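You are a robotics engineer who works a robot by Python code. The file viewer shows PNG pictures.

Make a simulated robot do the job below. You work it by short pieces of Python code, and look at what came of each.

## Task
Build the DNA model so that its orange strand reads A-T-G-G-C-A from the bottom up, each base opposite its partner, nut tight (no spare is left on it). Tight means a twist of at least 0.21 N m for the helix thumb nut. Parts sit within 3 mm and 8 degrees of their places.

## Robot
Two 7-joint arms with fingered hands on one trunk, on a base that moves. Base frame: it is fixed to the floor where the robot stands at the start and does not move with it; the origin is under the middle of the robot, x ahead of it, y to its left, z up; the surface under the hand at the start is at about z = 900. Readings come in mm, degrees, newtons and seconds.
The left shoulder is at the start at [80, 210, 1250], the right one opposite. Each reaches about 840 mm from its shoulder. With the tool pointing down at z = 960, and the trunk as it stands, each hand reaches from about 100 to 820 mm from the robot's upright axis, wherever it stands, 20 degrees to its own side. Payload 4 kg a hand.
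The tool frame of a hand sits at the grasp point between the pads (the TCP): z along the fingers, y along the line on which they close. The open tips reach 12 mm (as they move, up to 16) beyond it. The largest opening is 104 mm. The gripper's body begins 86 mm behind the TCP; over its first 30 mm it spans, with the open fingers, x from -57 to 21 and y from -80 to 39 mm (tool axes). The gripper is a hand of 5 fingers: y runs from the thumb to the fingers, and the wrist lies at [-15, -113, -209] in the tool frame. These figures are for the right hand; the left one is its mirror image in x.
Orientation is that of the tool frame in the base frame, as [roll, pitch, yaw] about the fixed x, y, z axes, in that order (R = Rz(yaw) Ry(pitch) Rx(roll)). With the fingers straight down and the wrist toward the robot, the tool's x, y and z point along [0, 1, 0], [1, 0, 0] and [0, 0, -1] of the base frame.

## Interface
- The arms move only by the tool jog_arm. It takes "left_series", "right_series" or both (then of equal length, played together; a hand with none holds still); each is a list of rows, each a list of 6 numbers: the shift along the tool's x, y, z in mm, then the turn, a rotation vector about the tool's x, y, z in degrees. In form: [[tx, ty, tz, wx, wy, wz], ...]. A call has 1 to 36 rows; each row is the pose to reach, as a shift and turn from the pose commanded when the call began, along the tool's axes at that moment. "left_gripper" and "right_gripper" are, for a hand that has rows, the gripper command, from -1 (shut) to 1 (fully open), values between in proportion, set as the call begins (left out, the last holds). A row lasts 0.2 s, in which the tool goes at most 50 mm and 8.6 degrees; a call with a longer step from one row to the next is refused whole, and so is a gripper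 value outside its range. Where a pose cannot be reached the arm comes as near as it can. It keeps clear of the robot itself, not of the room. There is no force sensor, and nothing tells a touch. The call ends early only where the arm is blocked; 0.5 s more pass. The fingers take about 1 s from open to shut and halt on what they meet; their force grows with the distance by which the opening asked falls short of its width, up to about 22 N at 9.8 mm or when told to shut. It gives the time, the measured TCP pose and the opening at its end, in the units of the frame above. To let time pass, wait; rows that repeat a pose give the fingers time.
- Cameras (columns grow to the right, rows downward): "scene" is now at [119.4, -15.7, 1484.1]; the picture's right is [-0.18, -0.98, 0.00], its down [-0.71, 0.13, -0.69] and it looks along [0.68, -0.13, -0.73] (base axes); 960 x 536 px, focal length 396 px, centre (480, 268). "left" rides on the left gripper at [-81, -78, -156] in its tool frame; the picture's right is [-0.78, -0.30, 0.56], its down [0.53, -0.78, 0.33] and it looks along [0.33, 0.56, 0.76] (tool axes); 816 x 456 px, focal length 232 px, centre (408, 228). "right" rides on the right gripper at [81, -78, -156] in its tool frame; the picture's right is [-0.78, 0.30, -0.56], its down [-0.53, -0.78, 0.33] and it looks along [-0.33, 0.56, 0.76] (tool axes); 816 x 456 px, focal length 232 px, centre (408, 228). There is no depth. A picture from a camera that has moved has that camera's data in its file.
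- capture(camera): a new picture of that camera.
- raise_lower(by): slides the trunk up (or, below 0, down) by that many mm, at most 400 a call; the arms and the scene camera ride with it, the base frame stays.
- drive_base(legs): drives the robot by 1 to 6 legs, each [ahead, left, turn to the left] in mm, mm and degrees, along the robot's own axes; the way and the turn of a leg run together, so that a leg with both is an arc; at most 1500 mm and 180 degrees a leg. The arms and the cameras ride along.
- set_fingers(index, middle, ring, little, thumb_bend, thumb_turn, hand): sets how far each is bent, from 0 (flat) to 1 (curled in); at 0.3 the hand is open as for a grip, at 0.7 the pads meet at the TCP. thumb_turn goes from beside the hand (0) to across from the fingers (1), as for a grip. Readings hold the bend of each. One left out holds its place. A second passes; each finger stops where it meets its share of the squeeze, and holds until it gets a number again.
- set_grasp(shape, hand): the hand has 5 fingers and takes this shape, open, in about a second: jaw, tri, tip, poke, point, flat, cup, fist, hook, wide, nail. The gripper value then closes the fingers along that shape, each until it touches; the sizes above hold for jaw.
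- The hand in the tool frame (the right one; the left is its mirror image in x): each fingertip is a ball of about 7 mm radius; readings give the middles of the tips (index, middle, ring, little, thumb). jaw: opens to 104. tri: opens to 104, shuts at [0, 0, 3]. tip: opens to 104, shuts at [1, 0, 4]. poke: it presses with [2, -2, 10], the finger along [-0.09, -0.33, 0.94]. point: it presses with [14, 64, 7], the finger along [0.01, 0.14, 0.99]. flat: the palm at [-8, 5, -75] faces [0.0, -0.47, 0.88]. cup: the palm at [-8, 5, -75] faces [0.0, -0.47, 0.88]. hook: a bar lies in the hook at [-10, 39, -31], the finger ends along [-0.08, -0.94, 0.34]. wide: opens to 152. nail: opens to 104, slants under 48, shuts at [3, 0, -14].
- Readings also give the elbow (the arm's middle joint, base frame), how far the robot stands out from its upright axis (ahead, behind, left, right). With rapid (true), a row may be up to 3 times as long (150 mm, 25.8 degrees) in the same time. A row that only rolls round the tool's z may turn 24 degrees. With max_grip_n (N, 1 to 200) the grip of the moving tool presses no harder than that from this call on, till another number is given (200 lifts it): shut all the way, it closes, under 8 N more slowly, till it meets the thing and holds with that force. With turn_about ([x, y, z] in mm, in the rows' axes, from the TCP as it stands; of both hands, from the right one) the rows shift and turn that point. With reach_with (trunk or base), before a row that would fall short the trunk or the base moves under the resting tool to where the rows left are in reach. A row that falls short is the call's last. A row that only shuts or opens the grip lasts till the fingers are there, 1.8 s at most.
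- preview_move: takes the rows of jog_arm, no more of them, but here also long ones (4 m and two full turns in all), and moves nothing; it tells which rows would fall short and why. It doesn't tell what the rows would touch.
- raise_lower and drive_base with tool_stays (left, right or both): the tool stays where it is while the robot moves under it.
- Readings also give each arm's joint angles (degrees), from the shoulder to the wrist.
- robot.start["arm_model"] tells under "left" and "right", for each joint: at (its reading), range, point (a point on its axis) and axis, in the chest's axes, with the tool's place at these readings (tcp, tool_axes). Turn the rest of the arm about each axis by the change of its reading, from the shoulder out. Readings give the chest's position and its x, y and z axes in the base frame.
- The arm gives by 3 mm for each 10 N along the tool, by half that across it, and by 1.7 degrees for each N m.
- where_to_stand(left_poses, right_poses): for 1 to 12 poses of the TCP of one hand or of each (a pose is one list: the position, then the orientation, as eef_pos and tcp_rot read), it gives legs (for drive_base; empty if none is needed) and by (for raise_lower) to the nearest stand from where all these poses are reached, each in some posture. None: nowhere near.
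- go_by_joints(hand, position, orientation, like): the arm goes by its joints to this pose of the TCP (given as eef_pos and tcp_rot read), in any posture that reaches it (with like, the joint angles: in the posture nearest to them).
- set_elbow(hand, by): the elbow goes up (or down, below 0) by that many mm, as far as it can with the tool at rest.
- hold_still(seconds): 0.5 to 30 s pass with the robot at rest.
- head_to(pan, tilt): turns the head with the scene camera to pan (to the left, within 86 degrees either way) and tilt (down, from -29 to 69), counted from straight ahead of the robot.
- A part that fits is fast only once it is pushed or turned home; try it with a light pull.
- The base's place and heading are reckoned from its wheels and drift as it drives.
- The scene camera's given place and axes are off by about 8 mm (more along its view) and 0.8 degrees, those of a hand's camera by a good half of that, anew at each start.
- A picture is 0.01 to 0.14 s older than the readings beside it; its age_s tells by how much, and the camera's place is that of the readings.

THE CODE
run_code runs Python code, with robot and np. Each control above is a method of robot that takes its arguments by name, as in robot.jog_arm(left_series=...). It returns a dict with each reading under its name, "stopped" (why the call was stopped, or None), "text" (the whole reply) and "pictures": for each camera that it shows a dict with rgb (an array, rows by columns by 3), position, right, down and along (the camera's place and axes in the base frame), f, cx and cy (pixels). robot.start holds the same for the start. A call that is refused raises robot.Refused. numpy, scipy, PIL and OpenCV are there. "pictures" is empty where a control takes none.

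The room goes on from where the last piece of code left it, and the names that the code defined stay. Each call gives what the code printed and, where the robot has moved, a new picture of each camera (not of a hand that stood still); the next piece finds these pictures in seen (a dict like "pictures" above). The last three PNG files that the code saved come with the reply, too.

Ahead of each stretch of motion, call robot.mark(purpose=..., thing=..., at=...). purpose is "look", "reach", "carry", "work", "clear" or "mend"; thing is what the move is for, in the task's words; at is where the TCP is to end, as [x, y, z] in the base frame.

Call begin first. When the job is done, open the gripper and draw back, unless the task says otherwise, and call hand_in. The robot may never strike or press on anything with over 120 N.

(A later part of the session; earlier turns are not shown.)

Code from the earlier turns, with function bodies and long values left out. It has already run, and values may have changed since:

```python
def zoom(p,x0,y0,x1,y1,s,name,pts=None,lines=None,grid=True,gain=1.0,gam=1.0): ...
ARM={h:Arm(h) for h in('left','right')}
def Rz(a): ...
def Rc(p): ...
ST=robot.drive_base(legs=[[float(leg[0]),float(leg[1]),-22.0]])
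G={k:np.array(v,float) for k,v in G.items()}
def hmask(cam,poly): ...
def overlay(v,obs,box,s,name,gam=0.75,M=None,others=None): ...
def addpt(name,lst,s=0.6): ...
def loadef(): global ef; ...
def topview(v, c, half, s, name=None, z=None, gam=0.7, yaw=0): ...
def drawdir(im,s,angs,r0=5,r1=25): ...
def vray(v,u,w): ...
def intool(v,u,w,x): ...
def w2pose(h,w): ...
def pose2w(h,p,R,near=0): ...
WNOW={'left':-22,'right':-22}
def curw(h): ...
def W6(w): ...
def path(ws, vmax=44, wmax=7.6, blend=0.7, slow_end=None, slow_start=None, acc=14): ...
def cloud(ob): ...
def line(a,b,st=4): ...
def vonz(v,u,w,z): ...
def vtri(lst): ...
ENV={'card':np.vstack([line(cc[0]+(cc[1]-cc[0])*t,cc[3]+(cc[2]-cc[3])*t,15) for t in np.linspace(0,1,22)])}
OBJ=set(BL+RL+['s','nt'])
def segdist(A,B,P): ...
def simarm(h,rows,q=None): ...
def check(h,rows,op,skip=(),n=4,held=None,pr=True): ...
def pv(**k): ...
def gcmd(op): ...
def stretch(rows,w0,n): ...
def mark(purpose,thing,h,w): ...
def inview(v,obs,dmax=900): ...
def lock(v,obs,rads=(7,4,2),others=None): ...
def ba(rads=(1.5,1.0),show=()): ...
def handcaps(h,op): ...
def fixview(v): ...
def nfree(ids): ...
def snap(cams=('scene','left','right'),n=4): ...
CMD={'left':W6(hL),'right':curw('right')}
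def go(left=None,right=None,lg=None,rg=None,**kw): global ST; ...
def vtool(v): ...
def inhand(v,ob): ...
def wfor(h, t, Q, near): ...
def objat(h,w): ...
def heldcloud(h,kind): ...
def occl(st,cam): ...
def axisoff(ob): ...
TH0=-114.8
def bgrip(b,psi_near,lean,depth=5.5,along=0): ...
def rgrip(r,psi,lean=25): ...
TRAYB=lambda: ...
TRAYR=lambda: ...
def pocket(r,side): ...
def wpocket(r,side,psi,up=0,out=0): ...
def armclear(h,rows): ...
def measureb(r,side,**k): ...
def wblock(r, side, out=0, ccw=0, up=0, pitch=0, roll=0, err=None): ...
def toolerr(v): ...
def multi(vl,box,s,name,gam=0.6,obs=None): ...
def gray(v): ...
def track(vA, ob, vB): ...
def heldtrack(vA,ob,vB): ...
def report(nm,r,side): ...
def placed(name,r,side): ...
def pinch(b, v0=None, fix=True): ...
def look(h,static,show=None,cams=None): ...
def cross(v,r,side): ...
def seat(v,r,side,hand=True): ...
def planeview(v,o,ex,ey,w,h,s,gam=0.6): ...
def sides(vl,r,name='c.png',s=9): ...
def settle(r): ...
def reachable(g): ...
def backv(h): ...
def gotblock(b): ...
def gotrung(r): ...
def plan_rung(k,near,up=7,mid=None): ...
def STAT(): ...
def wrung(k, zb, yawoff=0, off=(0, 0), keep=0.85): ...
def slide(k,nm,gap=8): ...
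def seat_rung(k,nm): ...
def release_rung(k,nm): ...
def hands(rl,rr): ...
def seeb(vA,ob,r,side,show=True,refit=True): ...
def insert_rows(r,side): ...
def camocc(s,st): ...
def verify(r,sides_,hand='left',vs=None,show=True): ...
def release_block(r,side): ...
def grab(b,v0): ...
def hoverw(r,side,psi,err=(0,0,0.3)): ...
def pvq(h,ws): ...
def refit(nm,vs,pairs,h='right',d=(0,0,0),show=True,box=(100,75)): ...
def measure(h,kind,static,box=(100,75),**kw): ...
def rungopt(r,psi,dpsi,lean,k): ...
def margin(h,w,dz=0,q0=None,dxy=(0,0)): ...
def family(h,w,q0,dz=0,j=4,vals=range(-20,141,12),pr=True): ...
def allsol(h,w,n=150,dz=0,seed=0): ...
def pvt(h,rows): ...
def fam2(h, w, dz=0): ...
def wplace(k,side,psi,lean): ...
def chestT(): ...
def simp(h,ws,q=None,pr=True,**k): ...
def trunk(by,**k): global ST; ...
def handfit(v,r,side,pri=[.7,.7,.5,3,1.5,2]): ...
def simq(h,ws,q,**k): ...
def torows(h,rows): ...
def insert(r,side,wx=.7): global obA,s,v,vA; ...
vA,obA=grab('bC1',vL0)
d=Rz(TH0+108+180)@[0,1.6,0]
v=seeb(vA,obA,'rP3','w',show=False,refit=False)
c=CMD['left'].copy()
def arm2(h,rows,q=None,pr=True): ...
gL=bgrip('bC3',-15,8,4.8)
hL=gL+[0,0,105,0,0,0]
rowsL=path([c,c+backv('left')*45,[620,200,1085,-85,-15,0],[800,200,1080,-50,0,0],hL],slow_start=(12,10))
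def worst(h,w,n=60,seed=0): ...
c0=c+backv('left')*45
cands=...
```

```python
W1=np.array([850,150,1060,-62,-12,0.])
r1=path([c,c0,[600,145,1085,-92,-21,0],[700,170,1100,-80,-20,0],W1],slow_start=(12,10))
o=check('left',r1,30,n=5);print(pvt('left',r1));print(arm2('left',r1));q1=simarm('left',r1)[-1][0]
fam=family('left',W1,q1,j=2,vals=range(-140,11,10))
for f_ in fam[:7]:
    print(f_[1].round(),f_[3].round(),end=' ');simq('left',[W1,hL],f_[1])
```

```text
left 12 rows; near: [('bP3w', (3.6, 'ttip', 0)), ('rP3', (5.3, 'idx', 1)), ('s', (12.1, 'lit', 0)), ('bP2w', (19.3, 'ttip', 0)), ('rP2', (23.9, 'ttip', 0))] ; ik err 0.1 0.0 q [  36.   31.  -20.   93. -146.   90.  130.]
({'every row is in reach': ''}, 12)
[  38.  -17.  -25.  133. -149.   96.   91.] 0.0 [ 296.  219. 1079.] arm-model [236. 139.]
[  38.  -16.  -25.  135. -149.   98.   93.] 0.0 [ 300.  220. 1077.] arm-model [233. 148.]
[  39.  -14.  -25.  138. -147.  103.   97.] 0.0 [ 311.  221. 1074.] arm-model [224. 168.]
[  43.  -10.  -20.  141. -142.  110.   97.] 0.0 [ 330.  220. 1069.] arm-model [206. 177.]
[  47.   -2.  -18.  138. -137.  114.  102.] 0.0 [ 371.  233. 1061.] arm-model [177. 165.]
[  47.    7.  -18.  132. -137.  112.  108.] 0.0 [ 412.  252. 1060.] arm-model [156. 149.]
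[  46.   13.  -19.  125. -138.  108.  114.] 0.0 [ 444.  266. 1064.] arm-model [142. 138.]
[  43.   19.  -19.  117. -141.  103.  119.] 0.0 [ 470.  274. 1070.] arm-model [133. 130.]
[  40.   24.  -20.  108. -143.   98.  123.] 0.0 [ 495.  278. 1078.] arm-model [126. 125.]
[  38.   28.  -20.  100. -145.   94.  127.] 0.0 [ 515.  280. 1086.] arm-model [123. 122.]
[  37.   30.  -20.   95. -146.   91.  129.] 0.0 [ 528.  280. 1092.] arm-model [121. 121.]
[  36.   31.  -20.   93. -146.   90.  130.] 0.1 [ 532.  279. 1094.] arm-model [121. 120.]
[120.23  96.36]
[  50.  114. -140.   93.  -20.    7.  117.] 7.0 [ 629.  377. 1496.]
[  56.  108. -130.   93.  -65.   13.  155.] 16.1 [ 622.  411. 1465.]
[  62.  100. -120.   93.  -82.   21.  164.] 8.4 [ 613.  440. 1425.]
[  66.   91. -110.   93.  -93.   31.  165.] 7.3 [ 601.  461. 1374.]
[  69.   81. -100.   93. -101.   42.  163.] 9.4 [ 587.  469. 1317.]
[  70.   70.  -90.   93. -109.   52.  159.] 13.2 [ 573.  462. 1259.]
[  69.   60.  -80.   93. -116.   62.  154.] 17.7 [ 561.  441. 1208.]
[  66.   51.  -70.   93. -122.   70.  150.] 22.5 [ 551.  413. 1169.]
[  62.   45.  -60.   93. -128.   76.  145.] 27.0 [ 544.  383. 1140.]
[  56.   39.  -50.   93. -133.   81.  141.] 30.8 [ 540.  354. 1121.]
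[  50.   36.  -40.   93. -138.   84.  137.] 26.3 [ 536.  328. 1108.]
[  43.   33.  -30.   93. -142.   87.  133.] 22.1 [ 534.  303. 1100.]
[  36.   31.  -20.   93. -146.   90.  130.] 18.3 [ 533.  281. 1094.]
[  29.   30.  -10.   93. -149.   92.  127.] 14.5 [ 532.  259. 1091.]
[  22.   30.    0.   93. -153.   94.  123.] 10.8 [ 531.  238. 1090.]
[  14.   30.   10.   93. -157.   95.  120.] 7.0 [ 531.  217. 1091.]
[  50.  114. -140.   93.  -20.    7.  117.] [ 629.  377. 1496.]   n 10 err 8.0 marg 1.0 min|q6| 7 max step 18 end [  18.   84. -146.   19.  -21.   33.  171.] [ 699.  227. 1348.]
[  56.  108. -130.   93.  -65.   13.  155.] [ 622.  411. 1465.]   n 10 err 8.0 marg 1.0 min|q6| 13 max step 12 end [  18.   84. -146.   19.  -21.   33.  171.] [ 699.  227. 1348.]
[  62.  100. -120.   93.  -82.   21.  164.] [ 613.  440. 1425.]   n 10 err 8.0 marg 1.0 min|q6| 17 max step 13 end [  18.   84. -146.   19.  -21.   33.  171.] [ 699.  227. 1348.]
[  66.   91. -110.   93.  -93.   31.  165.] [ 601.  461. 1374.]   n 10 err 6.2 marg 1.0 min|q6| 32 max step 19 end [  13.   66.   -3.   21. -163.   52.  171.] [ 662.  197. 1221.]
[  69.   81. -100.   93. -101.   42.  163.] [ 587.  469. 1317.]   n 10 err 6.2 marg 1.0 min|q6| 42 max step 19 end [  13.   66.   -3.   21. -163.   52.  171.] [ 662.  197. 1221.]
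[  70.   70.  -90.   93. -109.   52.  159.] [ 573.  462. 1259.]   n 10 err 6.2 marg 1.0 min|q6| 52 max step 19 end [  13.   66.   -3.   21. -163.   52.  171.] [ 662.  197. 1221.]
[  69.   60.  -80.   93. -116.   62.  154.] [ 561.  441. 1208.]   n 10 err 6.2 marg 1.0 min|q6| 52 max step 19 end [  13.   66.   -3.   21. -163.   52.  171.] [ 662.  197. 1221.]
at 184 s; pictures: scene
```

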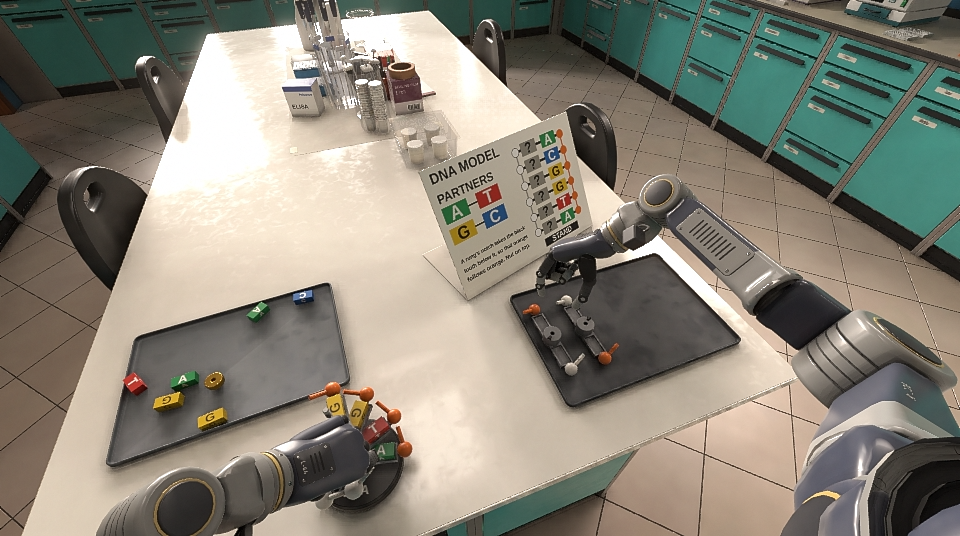

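```python
res=[]
for W1 in (np.array([760,190,1090,-75,-15,0.]),np.array([800,180,1070,-68,-15,0.]),np.array([720,190,1100,-82,-18,0.])):
    r1=path([c,c0,[600,150,1085,-92,-21,0],W1],slow_start=(12,10));sm=simarm('left',r1);q1=sm[-1][0];print(W1,q1.round(),round(max(x[1] for x in sm),1),pvt('left',r1)[0],check('left',r1,30,pr=False,n=3))
    fam=family('left',W1,q1,j=2,vals=range(-140,11,10),pr=False);print('  min margin on swing',[int(f_[2]) for f_ in fam])
    for f_ in fam[:4]:
        for W2 in (W1+[40,-10,0,30,5,0],W1+[60,-20,-10,45,10,0]):
            print(f_[1].round(),f_[3].round(),W2[3],end=' ');simq('left',[W1,W2,hL],f_[1])
```

```text
[ 760.  190. 1090.  -75.  -15.    0.] [  41.   23.  -11.  112. -138.  108.  115.] 0.1 {'every row is in reach': ''} [('bP3w', (3.6, 'ttip', 0)), ('rP3', (5.3, 'idx', 1)), ('s', (12.0, 'lit', 0))]
  min margin on swing [0, 5, 14, 22, 19, 17, 19, 22, 24, 19, 14, 11, 8, 6, 4, 2]
[  64.  125. -140.  112.   33.   11.   48.] [ 565.  409. 1544.] -45.0   n 13 err 0.1 marg 1.0 min|q6| 3 max step 60 end [  22.   83. -120.   26.  118.  -33.    9.] [ 698.  259. 1336.]
[  64.  125. -140.  112.   33.   11.   48.] [ 565.  409. 1544.] -30.0   n 15 err 1.1 marg 1.0 min|q6| 0 max step 22 end [  22.   83. -121.   26.  118.  -33.    8.] [ 698.  259. 1336.]
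[  72.  118. -130.  112.  -20.   10.   96.] [ 553.  446. 1515.] -45.0   n 13 err 0.1 marg 1.0 min|q6| 3 max step 76 end [  22.   83. -120.   26.  118.  -33.    9.] [ 698.  259. 1336.]
[  72.  118. -130.  112.  -20.   10.   96.] [ 553.  446. 1515.] -30.0   n 15 err 1.0 marg 1.0 min|q6| 0 max step 57 end [  22.   83. -121.   26.  118.  -33.    8.] [ 698.  259. 1336.]
[  79.  110. -120.  112.  -61.   18.  130.] [ 538.  482. 1471.] -45.0   n 13 err 8.0 marg 1.0 min|q6| 2 max step 22 end [  18.   84. -146.   19.  -21.   33.  171.] [ 699.  227. 1348.]
[  79.  110. -120.  112.  -61.   18.  130.] [ 538.  482. 1471.] -30.0   n 15 err 19.2 marg 1.0 min|q6| 0 max step 16 end [  18.   84. -146.   19.  -21.   33.  171.] [ 699.  227. 1348.]
[  84.   98. -110.  112.  -79.   30.  141.] [ 521.  510. 1410.] -45.0   n 13 err 6.2 marg 1.0 min|q6| 23 max step 36 end [  13.   66.   -3.   21. -163.   52.  171.] [ 662.  197. 1221.]
[  84.   98. -110.  112.  -79.   30.  141.] [ 521.  510. 1410.] -30.0   n 15 err 6.2 marg 1.0 min|q6| 24 max step 28 end [  13.   66.   -3.   21. -163.   52.  171.] [ 662.  197. 1221.]
[ 800.  180. 1070.  -68.  -15.    0.] [  42.   24.  -18.  105. -143.   98.  121.] 0.1 {'every row is in reach': ''} [('bP3w', (3.6, 'ttip', 0)), ('rP3', (5.3, 'idx', 1)), ('s', (12.0, 'lit', 0))]
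  min margin on swing [-67, 11, 16, 15, 18, 22, 25, 29, 31, 26, 23, 20, 17, 15, 14, 12]
[  59.  119. -140.  105. -153.   -5.  240.] [ 595.  404. 1518.] -38.0   n 12 err 0.1 marg 1.0 min|q6| 3 max step 64 end [  22.   83. -121.   26.  119.  -33.    8.] [ 698.  258. 1337.]
[  59.  119. -140.  105. -153.   -5.  240.] [ 595.  404. 1518.] -23.0   n 14 err 51.8 marg 1.0 min|q6| 1 max step 18 end [  18.   84. -146.   19.  -21.   33.  171.] [ 699.  227. 1348.]
[  66.  112. -130.  105.  -61.    8.  142.] [ 584.  441. 1486.] -38.0   n 12 err 0.1 marg 1.0 min|q6| 2 max step 61 end [  22.   83. -121.   26.  119.  -33.    8.] [ 698.  258. 1337.]
[  66.  112. -130.  105.  -61.    8.  142.] [ 584.  441. 1486.] -23.0   n 14 err 0.1 marg 1.0 min|q6| 1 max step 49 end [  22.   83. -121.   26.  119.  -33.    8.] [ 698.  258. 1336.]
[  73.  104. -120.  105.  -83.   18.  156.] [ 569.  474. 1441.] -38.0   n 12 err 0.1 marg 1.0 min|q6| 3 max step 64 end [  22.   83. -121.   26.  119.  -33.    8.] [ 698.  258. 1337.]
[  73.  104. -120.  105.  -83.   18.  156.] [ 569.  474. 1441.] -23.0   n 14 err 7.7 marg 1.0 min|q6| 15 max step 32 end [  13.   66.   -3.   21. -163.   52.  171.] [ 662.  197. 1221.]
[  78.   93. -110.  105.  -93.   30.  157.] [ 552.  497. 1381.] -38.0   n 12 err 6.2 marg 1.0 min|q6| 30 max step 20 end [  13.   66.   -3.   21. -163.   52.  171.] [ 662.  197. 1221.]
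[  78.   93. -110.  105.  -93.   30.  157.] [ 552.  497. 1381.] -23.0   n 14 err 7.7 marg 1.0 min|q6| 30 max step 20 end [  13.   66.   -3.   21. -163.   52.  171.] [ 662.  197. 1221.]
[ 720.  190. 1100.  -82.  -18.    0.] [  57.   20.  -26.  120. -130.  110.  113.] 0.4 {'every row is in reach': ''} [('bP3w', (3.6, 'ttip', 0)), ('rP3', (5.3, 'idx', 1)), ('s', (12.1, 'lit', 0))]
  min margin on swing [-4, 1, 10, 16, 12, 10, 12, 16, 18, 12, 9, 5, 3, 1, 0, -2]
[  69.  129. -140.  120.   47.   14.   25.] [ 542.  411. 1561.] -52.0   n 14 err 11.8 marg 1.0 min|q6| 2 max step 54 end [  18.   84. -146.   19.  -21.   33.  171.] [ 699.  227. 1348.]
[  69.  129. -140.  120.   47.   14.   25.] [ 542.  411. 1561.] -37.0   n 16 err 0.1 marg 1.0 min|q6| 3 max step 84 end [  24.   80. -105.   26.  101.  -37.   11.] [ 695.  268. 1314.]
[  77.  122. -130.  120.    0.   10.   68.] [ 528.  449. 1532.] -52.0   n 14 err 11.8 marg 1.0 min|q6| 2 max step 54 end [  18.   84. -146.   19.  -21.   33.  171.] [ 699.  227. 1348.]
[  77.  122. -130.  120.    0.   10.   68.] [ 528.  449. 1532.] -37.0   n 16 err 0.1 marg 1.0 min|q6| 3 max step 84 end [  24.   80. -105.   26.  101.  -37.   11.] [ 695.  268. 1314.]
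[  84.  113. -120.  120.  -54.   15.  116.] [ 510.  488. 1488.] -52.0   n 14 err 6.2 marg 1.0 min|q6| 3 max step 58 end [  13.   66.   -3.   21. -163.   52.  171.] [ 662.  197. 1221.]
[  84.  113. -120.  120.  -54.   15.  116.] [ 510.  488. 1488.] -37.0   n 16 err 18.4 marg 1.0 min|q6| 1 max step 41 end [  18.   84. -146.   19.  -21.   33.  171.] [ 699.  227. 1348.]
[  90.  100. -110.  120.  -77.   28.  132.] [ 490.  519. 1422.] -52.0   n 14 err 6.2 marg 1.0 min|q6| 19 max step 26 end [  13.   66.   -3.   21. -163.   52.  171.] [ 662.  197. 1221.]
[  90.  100. -110.  120.  -77.   28.  132.] [ 490.  519. 1422.] -37.0   n 16 err 6.2 marg 1.0 min|q6| 20 max step 28 end [  13.   66.   -3.   21. -163.   52.  171.] [ 662.  197. 1221.]
at 184 s; pictures: scene
```

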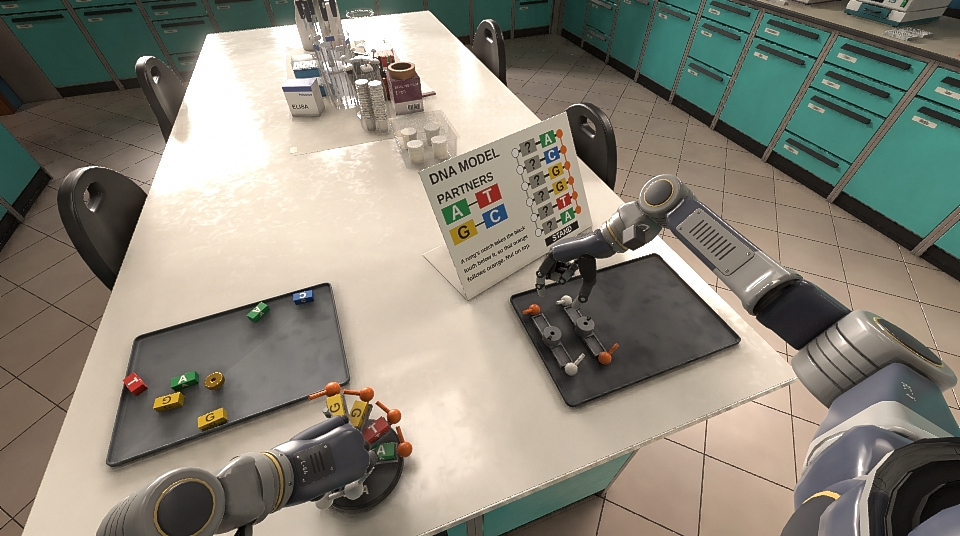

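```python
def jsim(h,qa,qb,n=21):
    c_,Rch=chestT();ws=[];near=WNOW[h];P=[]
    for t in np.linspace(0,1,n):
        pp,RR,_,pt=ARM[h].fk(qa*(1-t)+qb*t);P.append((Rch@pp+c_,Rch@RR,pt@Rch.T+c_))
    a,b=P[0][0],P[-1][0];dev=segdist(a[None],b[None],np.array([p[0] for p in P])).max();sink=min(a[2],b[2])-min(p[0][2] for p in P)
    A0,B0_,r0,nm_=handcaps(h,30);cl={'model':np.vstack([cloud(o)[::4] for o in OBJ if o=='s' or o[:2]=='rP']),'card':ENV['card']};res={k_:1e9 for k_ in cl};res['table']=1e9
    for p,R,pt in P:
        A=np.vstack([A0@R.T+p,pt[3],pt[1]]);B=np.vstack([B0_@R.T+p,pt[5],pt[3]]);r=np.r_[r0,58,60]
        for k_ in cl:res[k_]=min(res[k_],(segdist(A,B,cl[k_]).min(1)-r).min())
        res['table']=min(res['table'],(np.minimum(A[:,2],B[:,2])-r-922).min())
    print('  dev',round(dev),'sink',round(sink),{k_:round(x) for k_,x in res.items()},'dq',(qb-qa).round());return P
for W1 in (np.array([800,190,1085,-68,-15,0.]),np.array([880,170,1070,-55,-10,0.])):
    r1=path([c,c0,[600,150,1085,-92,-21,0],W1],slow_start=(12,10));q1=simarm('left',r1)[-1][0];print(W1,q1.round(),pvt('left',r1)[0])
    for hh in(hL,hL+[-30,10,30,0,0,0]):
        fam=family('left',hh,np.array([22,83,-120,26,118,-33,9.]),j=2,vals=range(-140,1,20),pr=False)
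        for f_ in fam:print(f_[1].round(),end='');jsim('left',q1,f_[1])
```

```text
[ 800.  190. 1085.  -68.  -15.    0.] [  43.   27.  -17.  106. -141.  100.  121.] {'every row is in reach': ''}
[  19.   87. -140.   26.  143.  -30.    3.]  dev 385 sink 41 {'model': 78, 'card': 71, 'table': 46} dq [ -24.   60. -123.  -80.  284. -130. -118.]
[  22.   83. -120.   26.  118.  -33.    9.]  dev 356 sink 13 {'model': 89, 'card': 91, 'table': 74} dq [ -21.   57. -103.  -80.  259. -134. -113.]
[  24.   79. -100.   26.   96.  -38.   11.]  dev 328 sink 1 {'model': 101, 'card': 132, 'table': 89} dq [ -19.   52.  -83.  -80.  237. -138. -110.]
[ 24.  74. -80.  26.  76. -42.  10.]  dev 304 sink 0 {'model': 112, 'card': 189, 'table': 92} dq [ -19.   48.  -63.  -80.  217. -143. -111.]
[ 22.  70. -60.  26.  58. -47.   8.]  dev 287 sink 0 {'model': 112, 'card': 240, 'table': 92} dq [ -21.   43.  -43.  -80.  199. -147. -113.]
[ 19.  67. -40.  26.  42. -50.   4.]  dev 281 sink 0 {'model': 112, 'card': 244, 'table': 92} dq [ -24.   40.  -23.  -80.  183. -150. -117.]
[ 15.  65. -20.  26.  26. -52.  -0.]  dev 288 sink 0 {'model': 112, 'card': 244, 'table': 92} dq [ -28.   38.   -3.  -80.  167. -153. -121.]
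[ 11.  64.   0.  26.  11. -54.  -5.]  dev 308 sink 0 {'model': 94, 'card': 244, 'table': 92} dq [ -32.   37.   17.  -80.  152. -154. -126.]
[  26.   97. -140.   45.  133.  -25.   15.]  dev 409 sink 14 {'model': 103, 'card': 95, 'table': 102} dq [ -17.   70. -123.  -61.  274. -126. -106.]
[  31.   90. -120.   45.  106.  -32.   24.]  dev 374 sink 0 {'model': 112, 'card': 115, 'table': 102} dq [ -12.   64. -103.  -61.  247. -133.  -97.]
[  34.   82. -100.   45.   84.  -40.   25.]  dev 341 sink 0 {'model': 112, 'card': 168, 'table': 102} dq [  -9.   56.  -83.  -61.  226. -141.  -96.]
[ 34.  74. -80.  45.  67. -48.  22.]  dev 314 sink 0 {'model': 112, 'card': 232, 'table': 102} dq [  -9.   48.  -63.  -61.  208. -149.  -99.]
[ 31.  67. -60.  45.  51. -55.  17.]  dev 296 sink 0 {'model': 112, 'card': 266, 'table': 102} dq [ -12.   40.  -43.  -61.  192. -156. -104.]
[ 26.  61. -40.  45.  36. -60.  10.]  dev 292 sink 0 {'model': 112, 'card': 268, 'table': 102} dq [ -17.   35.  -23.  -61.  178. -161. -111.]
[ 19.  58. -20.  45.  23. -64.   4.]  dev 298 sink 0 {'model': 112, 'card': 268, 'table': 102} dq [ -24.   31.   -3.  -61.  164. -164. -117.]
[ 11.  57.   0.  45.  10. -65.  -3.]  dev 317 sink 0 {'model': 79, 'card': 268, 'table': 102} dq [ -32.   30.   17.  -61.  151. -166. -124.]
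[ 880.  170. 1070.  -55.  -10.    0.] [  36.   36.  -18.   87. -147.   89.  135.] {'every row is in reach': ''}
[  19.   87. -140.   26.  143.  -30.    3.]  dev 363 sink 25 {'model': 105, 'card': 69, 'table': 63} dq [ -17.   50. -122.  -61.  290. -119. -132.]
[  22.   83. -120.   26.  118.  -33.    9.]  dev 331 sink 6 {'model': 116, 'card': 91, 'table': 84} dq [ -14.   47. -102.  -61.  265. -123. -126.]
[  24.   79. -100.   26.   96.  -38.   11.]  dev 300 sink 0 {'model': 126, 'card': 138, 'table': 92} dq [ -12.   43.  -82.  -61.  242. -127. -124.]
[ 24.  74. -80.  26.  76. -42.  10.]  dev 277 sink 0 {'model': 127, 'card': 183, 'table': 92} dq [ -12.   38.  -62.  -61.  223. -132. -124.]
[ 22.  70. -60.  26.  58. -47.   8.]  dev 263 sink 0 {'model': 127, 'card': 211, 'table': 92} dq [ -14.   34.  -42.  -61.  205. -136. -127.]
[ 19.  67. -40.  26.  42. -50.   4.]  dev 261 sink 0 {'model': 127, 'card': 235, 'table': 92} dq [ -17.   30.  -22.  -61.  189. -139. -130.]
[ 15.  65. -20.  26.  26. -52.  -0.]  dev 269 sink 0 {'model': 118, 'card': 244, 'table': 92} dq [ -21.   28.   -2.  -61.  173. -141. -135.]
[ 11.  64.   0.  26.  11. -54.  -5.]  dev 288 sink 0 {'model': 94, 'card': 244, 'table': 92} dq [ -25.   28.   18.  -61.  158. -143. -140.]
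[  26.   97. -140.   45.  133.  -25.   15.]  dev 387 sink 5 {'model': 124, 'card': 86, 'table': 115} dq [ -10.   60. -122.  -42.  279. -114. -119.]
[  31.   90. -120.   45.  106.  -32.   24.]  dev 347 sink 0 {'model': 127, 'card': 119, 'table': 122} dq [  -5.   54. -102.  -42.  252. -121. -111.]
[  34.   82. -100.   45.   84.  -40.   25.]  dev 311 sink 0 {'model': 127, 'card': 176, 'table': 122} dq [  -2.   46.  -82.  -42.  231. -129. -110.]
[ 34.  74. -80.  45.  67. -48.  22.]  dev 285 sink 0 {'model': 127, 'card': 222, 'table': 122} dq [  -2.   38.  -62.  -42.  213. -137. -113.]
[ 31.  67. -60.  45.  51. -55.  17.]  dev 271 sink 0 {'model': 127, 'card': 240, 'table': 122} dq [  -5.   31.  -42.  -42.  198. -144. -118.]
[ 26.  61. -40.  45.  36. -60.  10.]  dev 270 sink 0 {'model': 127, 'card': 256, 'table': 122} dq [ -10.   25.  -22.  -42.  183. -149. -124.]
[ 19.  58. -20.  45.  23. -64.   4.]  dev 279 sink 0 {'model': 115, 'card': 268, 'table': 122} dq [ -17.   22.   -2.  -42.  170. -153. -131.]
[ 11.  57.   0.  45.  10. -65.  -3.]  dev 297 sink 0 {'model': 79, 'card': 268, 'table': 122} dq [ -25.   20.   18.  -42.  157. -154. -138.]
at 184 s; pictures: scene
```

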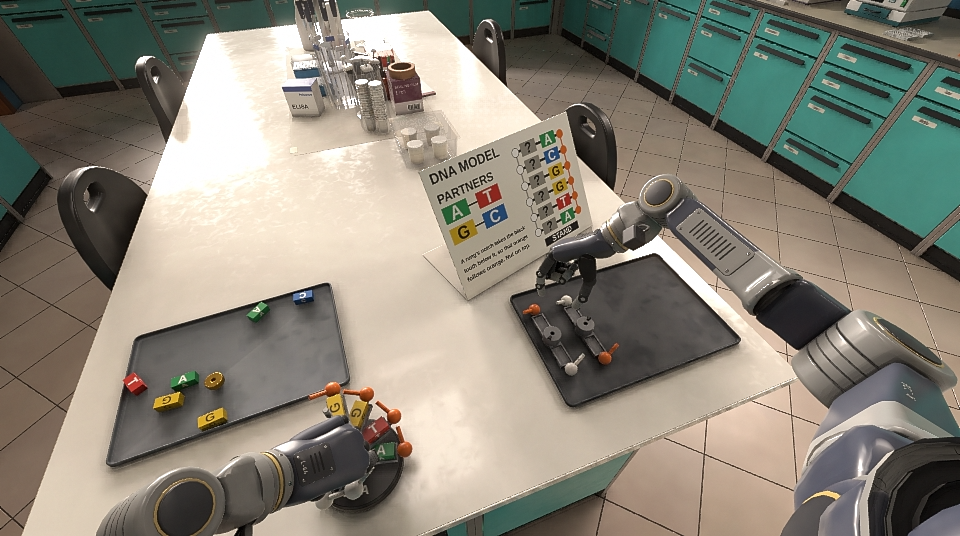

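```python
print(ENV['card'].min(0),ENV['card'].max(0))
for W1 in (np.array([950,130,1050,-38,0,0.]),np.array([990,100,1040,-28,5,0.]),np.array([1000,100,1060,-35,8,0.]),np.array([960,120,1020,-45,8,0.])):
    r1=path([c,c0,[600,150,1085,-92,-21,0],[780,180,1090,-70,-15,0],W1],slow_start=(12,10));sm=simarm('left',r1);q1=sm[-1][0];print(W1,q1.round(),round(max(x[1] for x in sm),1),pvt('left',r1)[0])
    fam=family('left',hL,np.array([22,83,-120,26,118,-33,9.]),j=2,vals=range(-100,-39,20),pr=False)
    for f_ in fam:print(f_[1].round(),end='');jsim('left',q1,f_[1])
```

```text
[ 843.58 -663.88  902.02] [1030.16 -246.09 1162.75]
[ 950.  130. 1050.  -38.    0.    0.] [  27.   46.  -15.   66. -151.   78.  153.] 0.1 {'every row is in reach': ''}
[  24.   79. -100.   26.   96.  -38.   11.]  dev 267 sink 0 {'model': 127, 'card': 134, 'table': 92} dq [  -3.   33.  -85.  -40.  247. -115. -142.]
[ 24.  74. -80.  26.  76. -42.  10.]  dev 249 sink 0 {'model': 127, 'card': 162, 'table': 92} dq [  -3.   28.  -65.  -40.  227. -120. -143.]
[ 22.  70. -60.  26.  58. -47.   8.]  dev 240 sink 0 {'model': 126, 'card': 189, 'table': 92} dq [  -5.   24.  -45.  -40.  210. -124. -145.]
[ 19.  67. -40.  26.  42. -50.   4.]  dev 240 sink 0 {'model': 125, 'card': 212, 'table': 92} dq [  -8.   21.  -25.  -40.  193. -127. -149.]
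[ 990.  100. 1040.  -28.    5.    0.] [  22.   52.  -14.   52. -154.   69.  164.] 0.0 {'every row is in reach': ''}
[  24.   79. -100.   26.   96.  -38.   11.]  dev 249 sink 0 {'model': 115, 'card': 135, 'table': 92} dq [   2.   26.  -86.  -26.  250. -107. -153.]
[ 24.  74. -80.  26.  76. -42.  10.]  dev 235 sink 0 {'model': 115, 'card': 165, 'table': 92} dq [   2.   22.  -66.  -26.  230. -112. -154.]
[ 22.  70. -60.  26.  58. -47.   8.]  dev 228 sink 0 {'model': 115, 'card': 190, 'table': 92} dq [   1.   18.  -46.  -26.  212. -116. -156.]
[ 19.  67. -40.  26.  42. -50.   4.]  dev 229 sink 0 {'model': 115, 'card': 211, 'table': 92} dq [  -2.   14.  -26.  -26.  196. -119. -160.]
[1000.  100. 1060.  -35.    8.    0.] [  22.   59.  -12.   43. -146.   71.  154.] 0.0 {'every row is in reach': ''}
[  24.   79. -100.   26.   96.  -38.   11.]  dev 253 sink 0 {'model': 128, 'card': 170, 'table': 92} dq [   2.   20.  -88.  -17.  242. -109. -143.]
[ 24.  74. -80.  26.  76. -42.  10.]  dev 244 sink 0 {'model': 128, 'card': 196, 'table': 92} dq [   2.   15.  -68.  -17.  222. -114. -144.]
[ 22.  70. -60.  26.  58. -47.   8.]  dev 240 sink 0 {'model': 128, 'card': 216, 'table': 92} dq [   0.   11.  -48.  -17.  204. -118. -146.]
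[ 19.  67. -40.  26.  42. -50.   4.]  dev 240 sink 0 {'model': 128, 'card': 231, 'table': 92} dq [  -3.    8.  -28.  -17.  188. -121. -150.]
[ 960.  120. 1020.  -45.    8.    0.] [  27.   52.  -13.   49. -141.   75.  142.] 0.0 {'every row is in reach': ''}
[  24.   79. -100.   26.   96.  -38.   11.]  dev 227 sink 0 {'model': 133, 'card': 168, 'table': 91} dq [  -3.   27.  -87.  -23.  236. -113. -131.]
[ 24.  74. -80.  26.  76. -42.  10.]  dev 217 sink 0 {'model': 133, 'card': 196, 'table': 91} dq [  -3.   23.  -67.  -23.  216. -118. -131.]
[ 22.  70. -60.  26.  58. -47.   8.]  dev 215 sink 0 {'model': 133, 'card': 219, 'table': 91} dq [  -4.   18.  -47.  -23.  199. -122. -134.]
[ 19.  67. -40.  26.  42. -50.   4.]  dev 218 sink 0 {'model': 133, 'card': 238, 'table': 91} dq [  -7.   15.  -27.  -23.  182. -125. -137.]
at 184 s; pictures: scene
```

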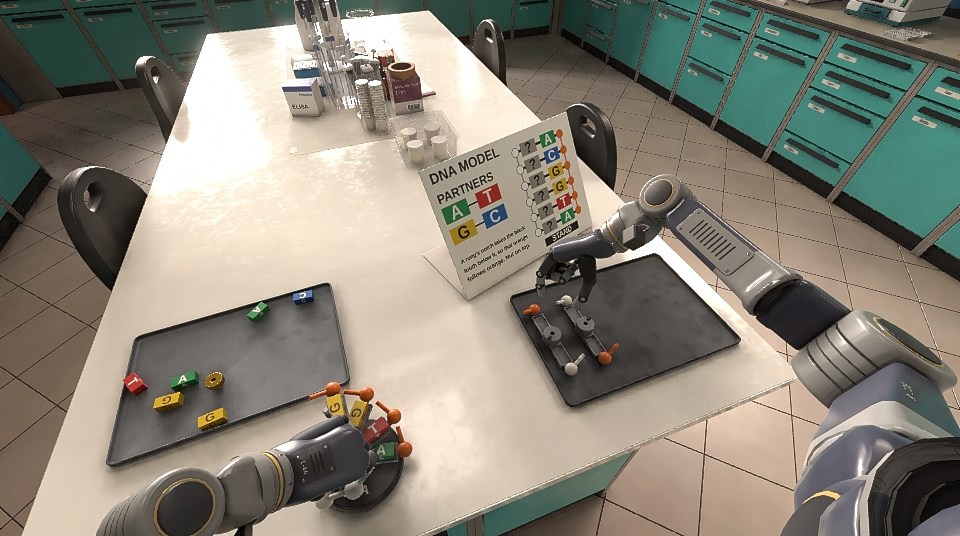

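```python
W1=np.array([800,180,1070,-68,-15,0.])
r1=path([c,c0,[600,150,1085,-92,-21,0],[700,175,1095,-80,-18,0],W1],slow_start=(12,10));o=check('left',r1,30,n=5);print(arm2('left',r1,pr=False))
if pv(left=r1) and o[0][1][0]>2:
    mark('clear','base C','left',W1);go(left=r1);print(ST['left_elbow'])
    vs=verify('rP3','ow',hand=None)
    fam=family('left',W1,np.array(ST['left_joint angles']),j=2,vals=range(-140,1,10))
```

```text
left 11 rows; near: [('bP3w', (3.6, 'ttip', 0)), ('rP3', (5.3, 'idx', 1)), ('s', (12.0, 'lit', 0)), ('bP2w', (19.2, 'ttip', 0)), ('rP2', (23.9, 'ttip', 0))] ; ik err 0.1 0.0 q [  37.   24.  -12.  105. -145.   99.  119.]
[118.25  96.05]
preview: ok
left t 186.2 at [ 796.1  179.2 1068.1  -68.1  -14.9   -0.1] err [-3.9 -0.8 -1.9 -0.1  0.1 -0.1] width 30.3 q [  42.   23.  -18.  107. -143.   98.  120.]
[491.9, 281.2, 1078.0]
['S91']
rP3 off axis/height [ 0.08 -0.08  1.01] yaw-nominal -0.59 tilt [-0.35  0.24]
[25] q3o bottom off pocket (out, ccw, up) [0.12 0.36 0.53] yaw -0.88 roll,pitch -0.08 -0.06
[41] q3w bottom off pocket (out, ccw, up) [ 0.12  0.05 -0.43] yaw -0.32 roll,pitch 0.31 -0.43
[  59.  118. -140.  105. -151.   -5.  238.] -65.6 [ 597.  405. 1518.]
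[  66.  112. -130.  105.  -64.    8.  144.] 12.0 [ 585.  441. 1486.]
[  73.  103. -120.  105.  -84.   18.  157.] 15.4 [ 570.  474. 1441.]
[  78.   92. -110.  105.  -94.   31.  157.] 14.9 [ 553.  498. 1381.]
[  81.   79. -100.  105. -102.   44.  154.] 17.9 [ 534.  504. 1310.]
[  83.   66.  -90.  105. -109.   57.  149.] 22.5 [ 518.  488. 1239.]
[  81.   54.  -80.  105. -116.   68.  144.] 25.6 [ 506.  456. 1181.]
[  78.   44.  -70.  105. -122.   77.  139.] 29.1 [ 499.  418. 1141.]
[  73.   37.  -60.  105. -127.   84.  134.] 31.4 [ 496.  383. 1115.]
[  66.   32.  -50.  105. -132.   88.  130.] 26.6 [ 495.  353. 1100.]
[  59.   28.  -40.  105. -136.   92.  127.] 23.0 [ 495.  327. 1090.]
[  52.   26.  -30.  105. -139.   95.  124.] 20.2 [ 495.  305. 1084.]
[  44.   24.  -20.  105. -142.   97.  121.] 17.8 [ 496.  285. 1080.]
[  36.   23.  -10.  105. -145.   99.  118.] 15.8 [ 497.  266. 1078.]
[  27.   23.    0.  105. -148.  101.  116.] 14.1 [ 499.  249. 1078.]
at 186 s; pictures: scene, left, b.png
```

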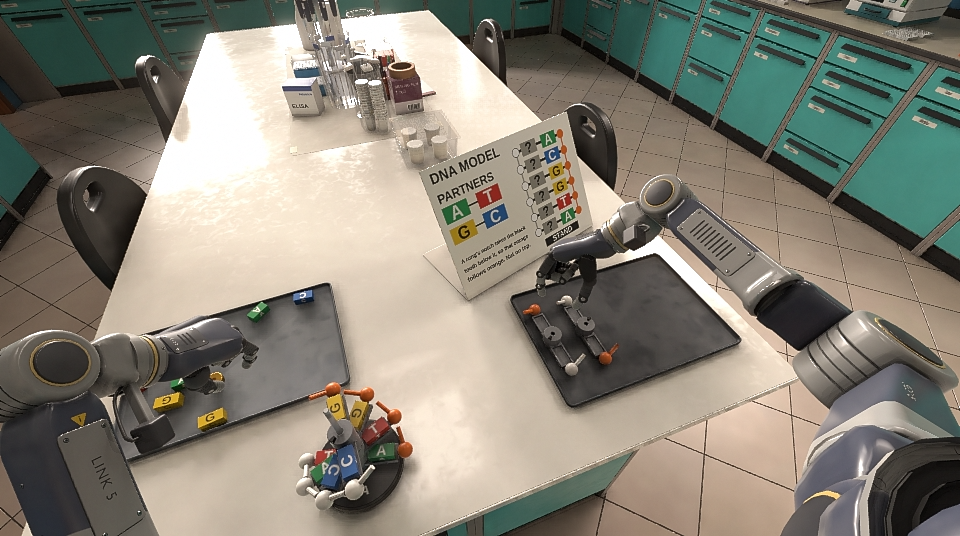

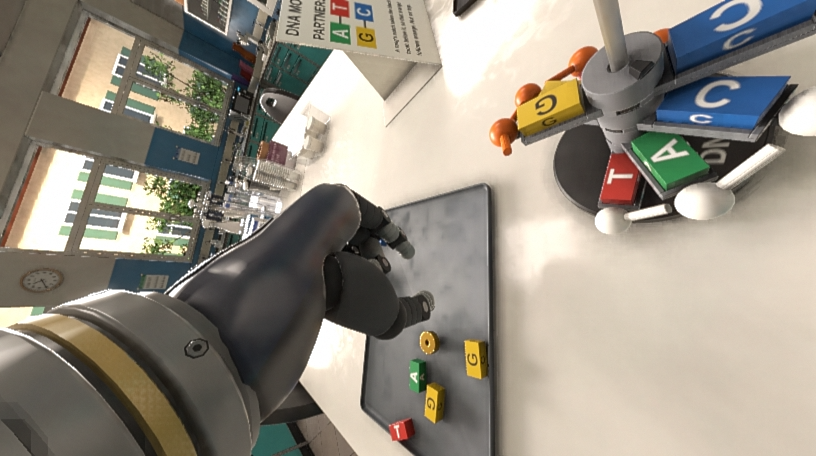

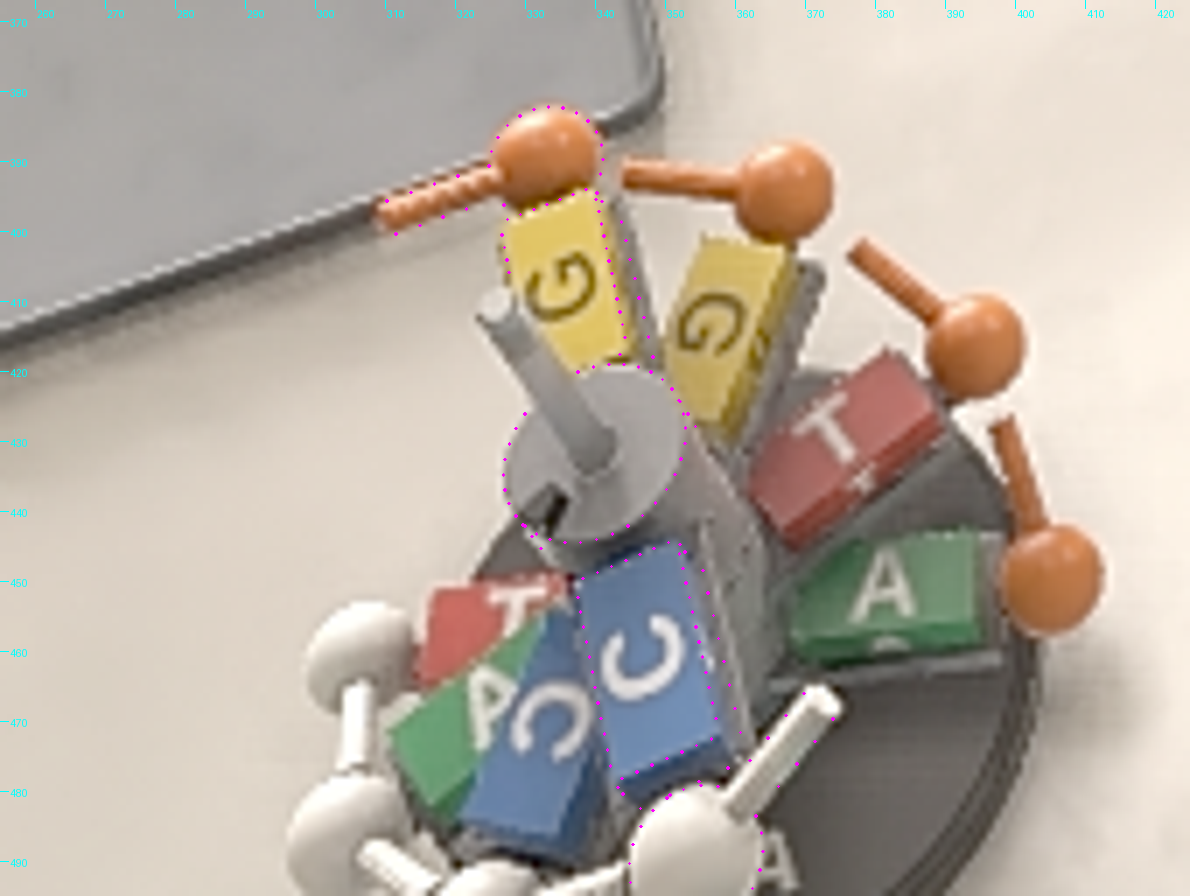

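```python
vs=verify('rP3','ow',hand='left');zoom(vs[1],480,0,816,250,4,'c.png',gam=.7)
mark('reach','base C','left',gL)
ST=robot.set_elbow(hand='left',by=400);print(ST['text']);print(curw('left')-CMD['left'])
for n_,W2 in dict(a=W1+[40,-10,0,30,5,0],b=W1+[60,-20,-10,45,10,0],c=W1+[20,-10,0,25,0,0],d=W1+[80,-30,-10,30,5,0]).items():
    r_=path([CMD['left'],W2,hL]);print(n_,pvt('left',r_)[0]);simq('left',r_,None)
```

```text
['S92', 'L92']
rP3 off axis/height [ 0.41 -0.01  0.25] yaw-nominal -0.68 tilt [0.12 0.08]
[26, 42] q3o bottom off pocket (out, ccw, up) [0.08 0.27 0.99] yaw -0.78 roll,pitch 0.08 -0.05
[41, 25] q3w bottom off pocket (out, ccw, up) [0.6  0.16 0.75] yaw 0.0 roll,pitch 0.54 -0.16
t: 189.4
left_eef_pos: [796.3, 179.3, 1070.9]
left_tcp_rot: [-180.0, -14.9, 21.9]
left_width: 30.3
left_shape: tip
left_bend: [0.58, 0.93, 0.95, 0.96, 0.59, 1.0]
left_fingertips: [[-0.6, 22.3, 4.1], [7.6, -4.9, -47.0], [25.0, -7.7, -55.4], [36.0, -8.9, -61.2], [0.0, -22.6, 3.3]]
left_joint angles: [75.8, 98.8, -115.7, 106.7, -90.9, 23.4, 159.3]
left_elbow: [558.7, 488.8, 1414.4]
left hand out of reach, approached as far as the arm can: row 1
right_eef_pos: [662.5, -339.4, 1045.6]
right_tcp_rot: [179.7, -22.1, 120.0]
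right_width: 49.2
right_shape: tip
right_bend: [0.51, 0.93, 0.95, 0.96, 0.51, 1.0]
right_fingertips: [[0.0, 31.8, 4.1], [-8.3, -4.1, -46.9], [-25.4, -7.5, -55.0], [-35.6, -8.3, -60.5], [0.1, -32.6, 3.0]]
right_joint angles: [48.9, 66.8, -77.3, 57.8, 105.1, -75.8, -43.9]
right_elbow: [315.3, -414.1, 1236.3]
trunk travel left (down, up): [-735.0, 105.0]
robot x, y, heading: [250.3, 73.2, -21.8]
stands out: [627.0, 270.0, 570.0, 501.0]
chest position: [250.4, 75.7, 1360.9]
chest axes: [[0.9272, -0.3745, -0.0026], [0.3745, 0.9272, -0.0001], [0.0024, -0.0009, 1.0]]
head pan, tilt: [-10.6, 46.4]
[-3.45 -0.06 -2.8  -0.1   0.1   0.  ]
a {'left hand would fall short': 'row 10, 11, 12 (row 10: joint 5, 7 at its end (1 is at the shoulder); short by 12.0 mm and 2.0 degrees; another posture of the arm reaches the last pose; with reach_with the robot looks for a place from which the rows are in reach)'}
  n 12 err 6.6 marg 1.0 min|q6| 23 max step 23 end [  12.   66.   -3.   22. -163.   52.  171.] [ 663.  198. 1221.]
b {'left hand would fall short': 'row 9, 10, 11, 12, 13, 14 (row 9: joint 5, 7 at its end (1 is at the shoulder); short by 31.0 mm and 3.0 degrees; another posture of the arm reaches the last pose; with reach_with the robot looks for a place from which the rows are in reach)'}
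  n 13 err 8.1 marg 1.0 min|q6| 24 max step 24 end [  12.   66.   -3.   22. -163.   52.  171.] [ 663.  198. 1221.]
c {'left hand would fall short': 'row 10, 11, 12 (row 10: joint 5, 7 at its end (1 is at the shoulder); short by 12.0 mm and 2.0 degrees; another posture of the arm reaches the last pose; with reach_with the robot looks for a place from which the rows are in reach)'}
  n 12 err 6.6 marg 1.0 min|q6| 23 max step 22 end [  12.   66.   -3.   22. -163.   52.  171.] [ 663.  198. 1221.]
d {'left hand would fall short': 'row 11, 12 (row 11: joint 5, 7 at its end (1 is at the shoulder); short by 19.0 mm and 3.0 degrees; another posture of the arm reaches the last pose; with reach_with the robot looks for a place from which the rows are in reach)'}
  n 11 err 6.6 marg 1.0 min|q6| 24 max step 23 end [  12.   66.   -3.   22. -163.   52.  171.] [ 663.  198. 1221.]
at 189 s; pictures: scene, b.png, a.png, c.png
```

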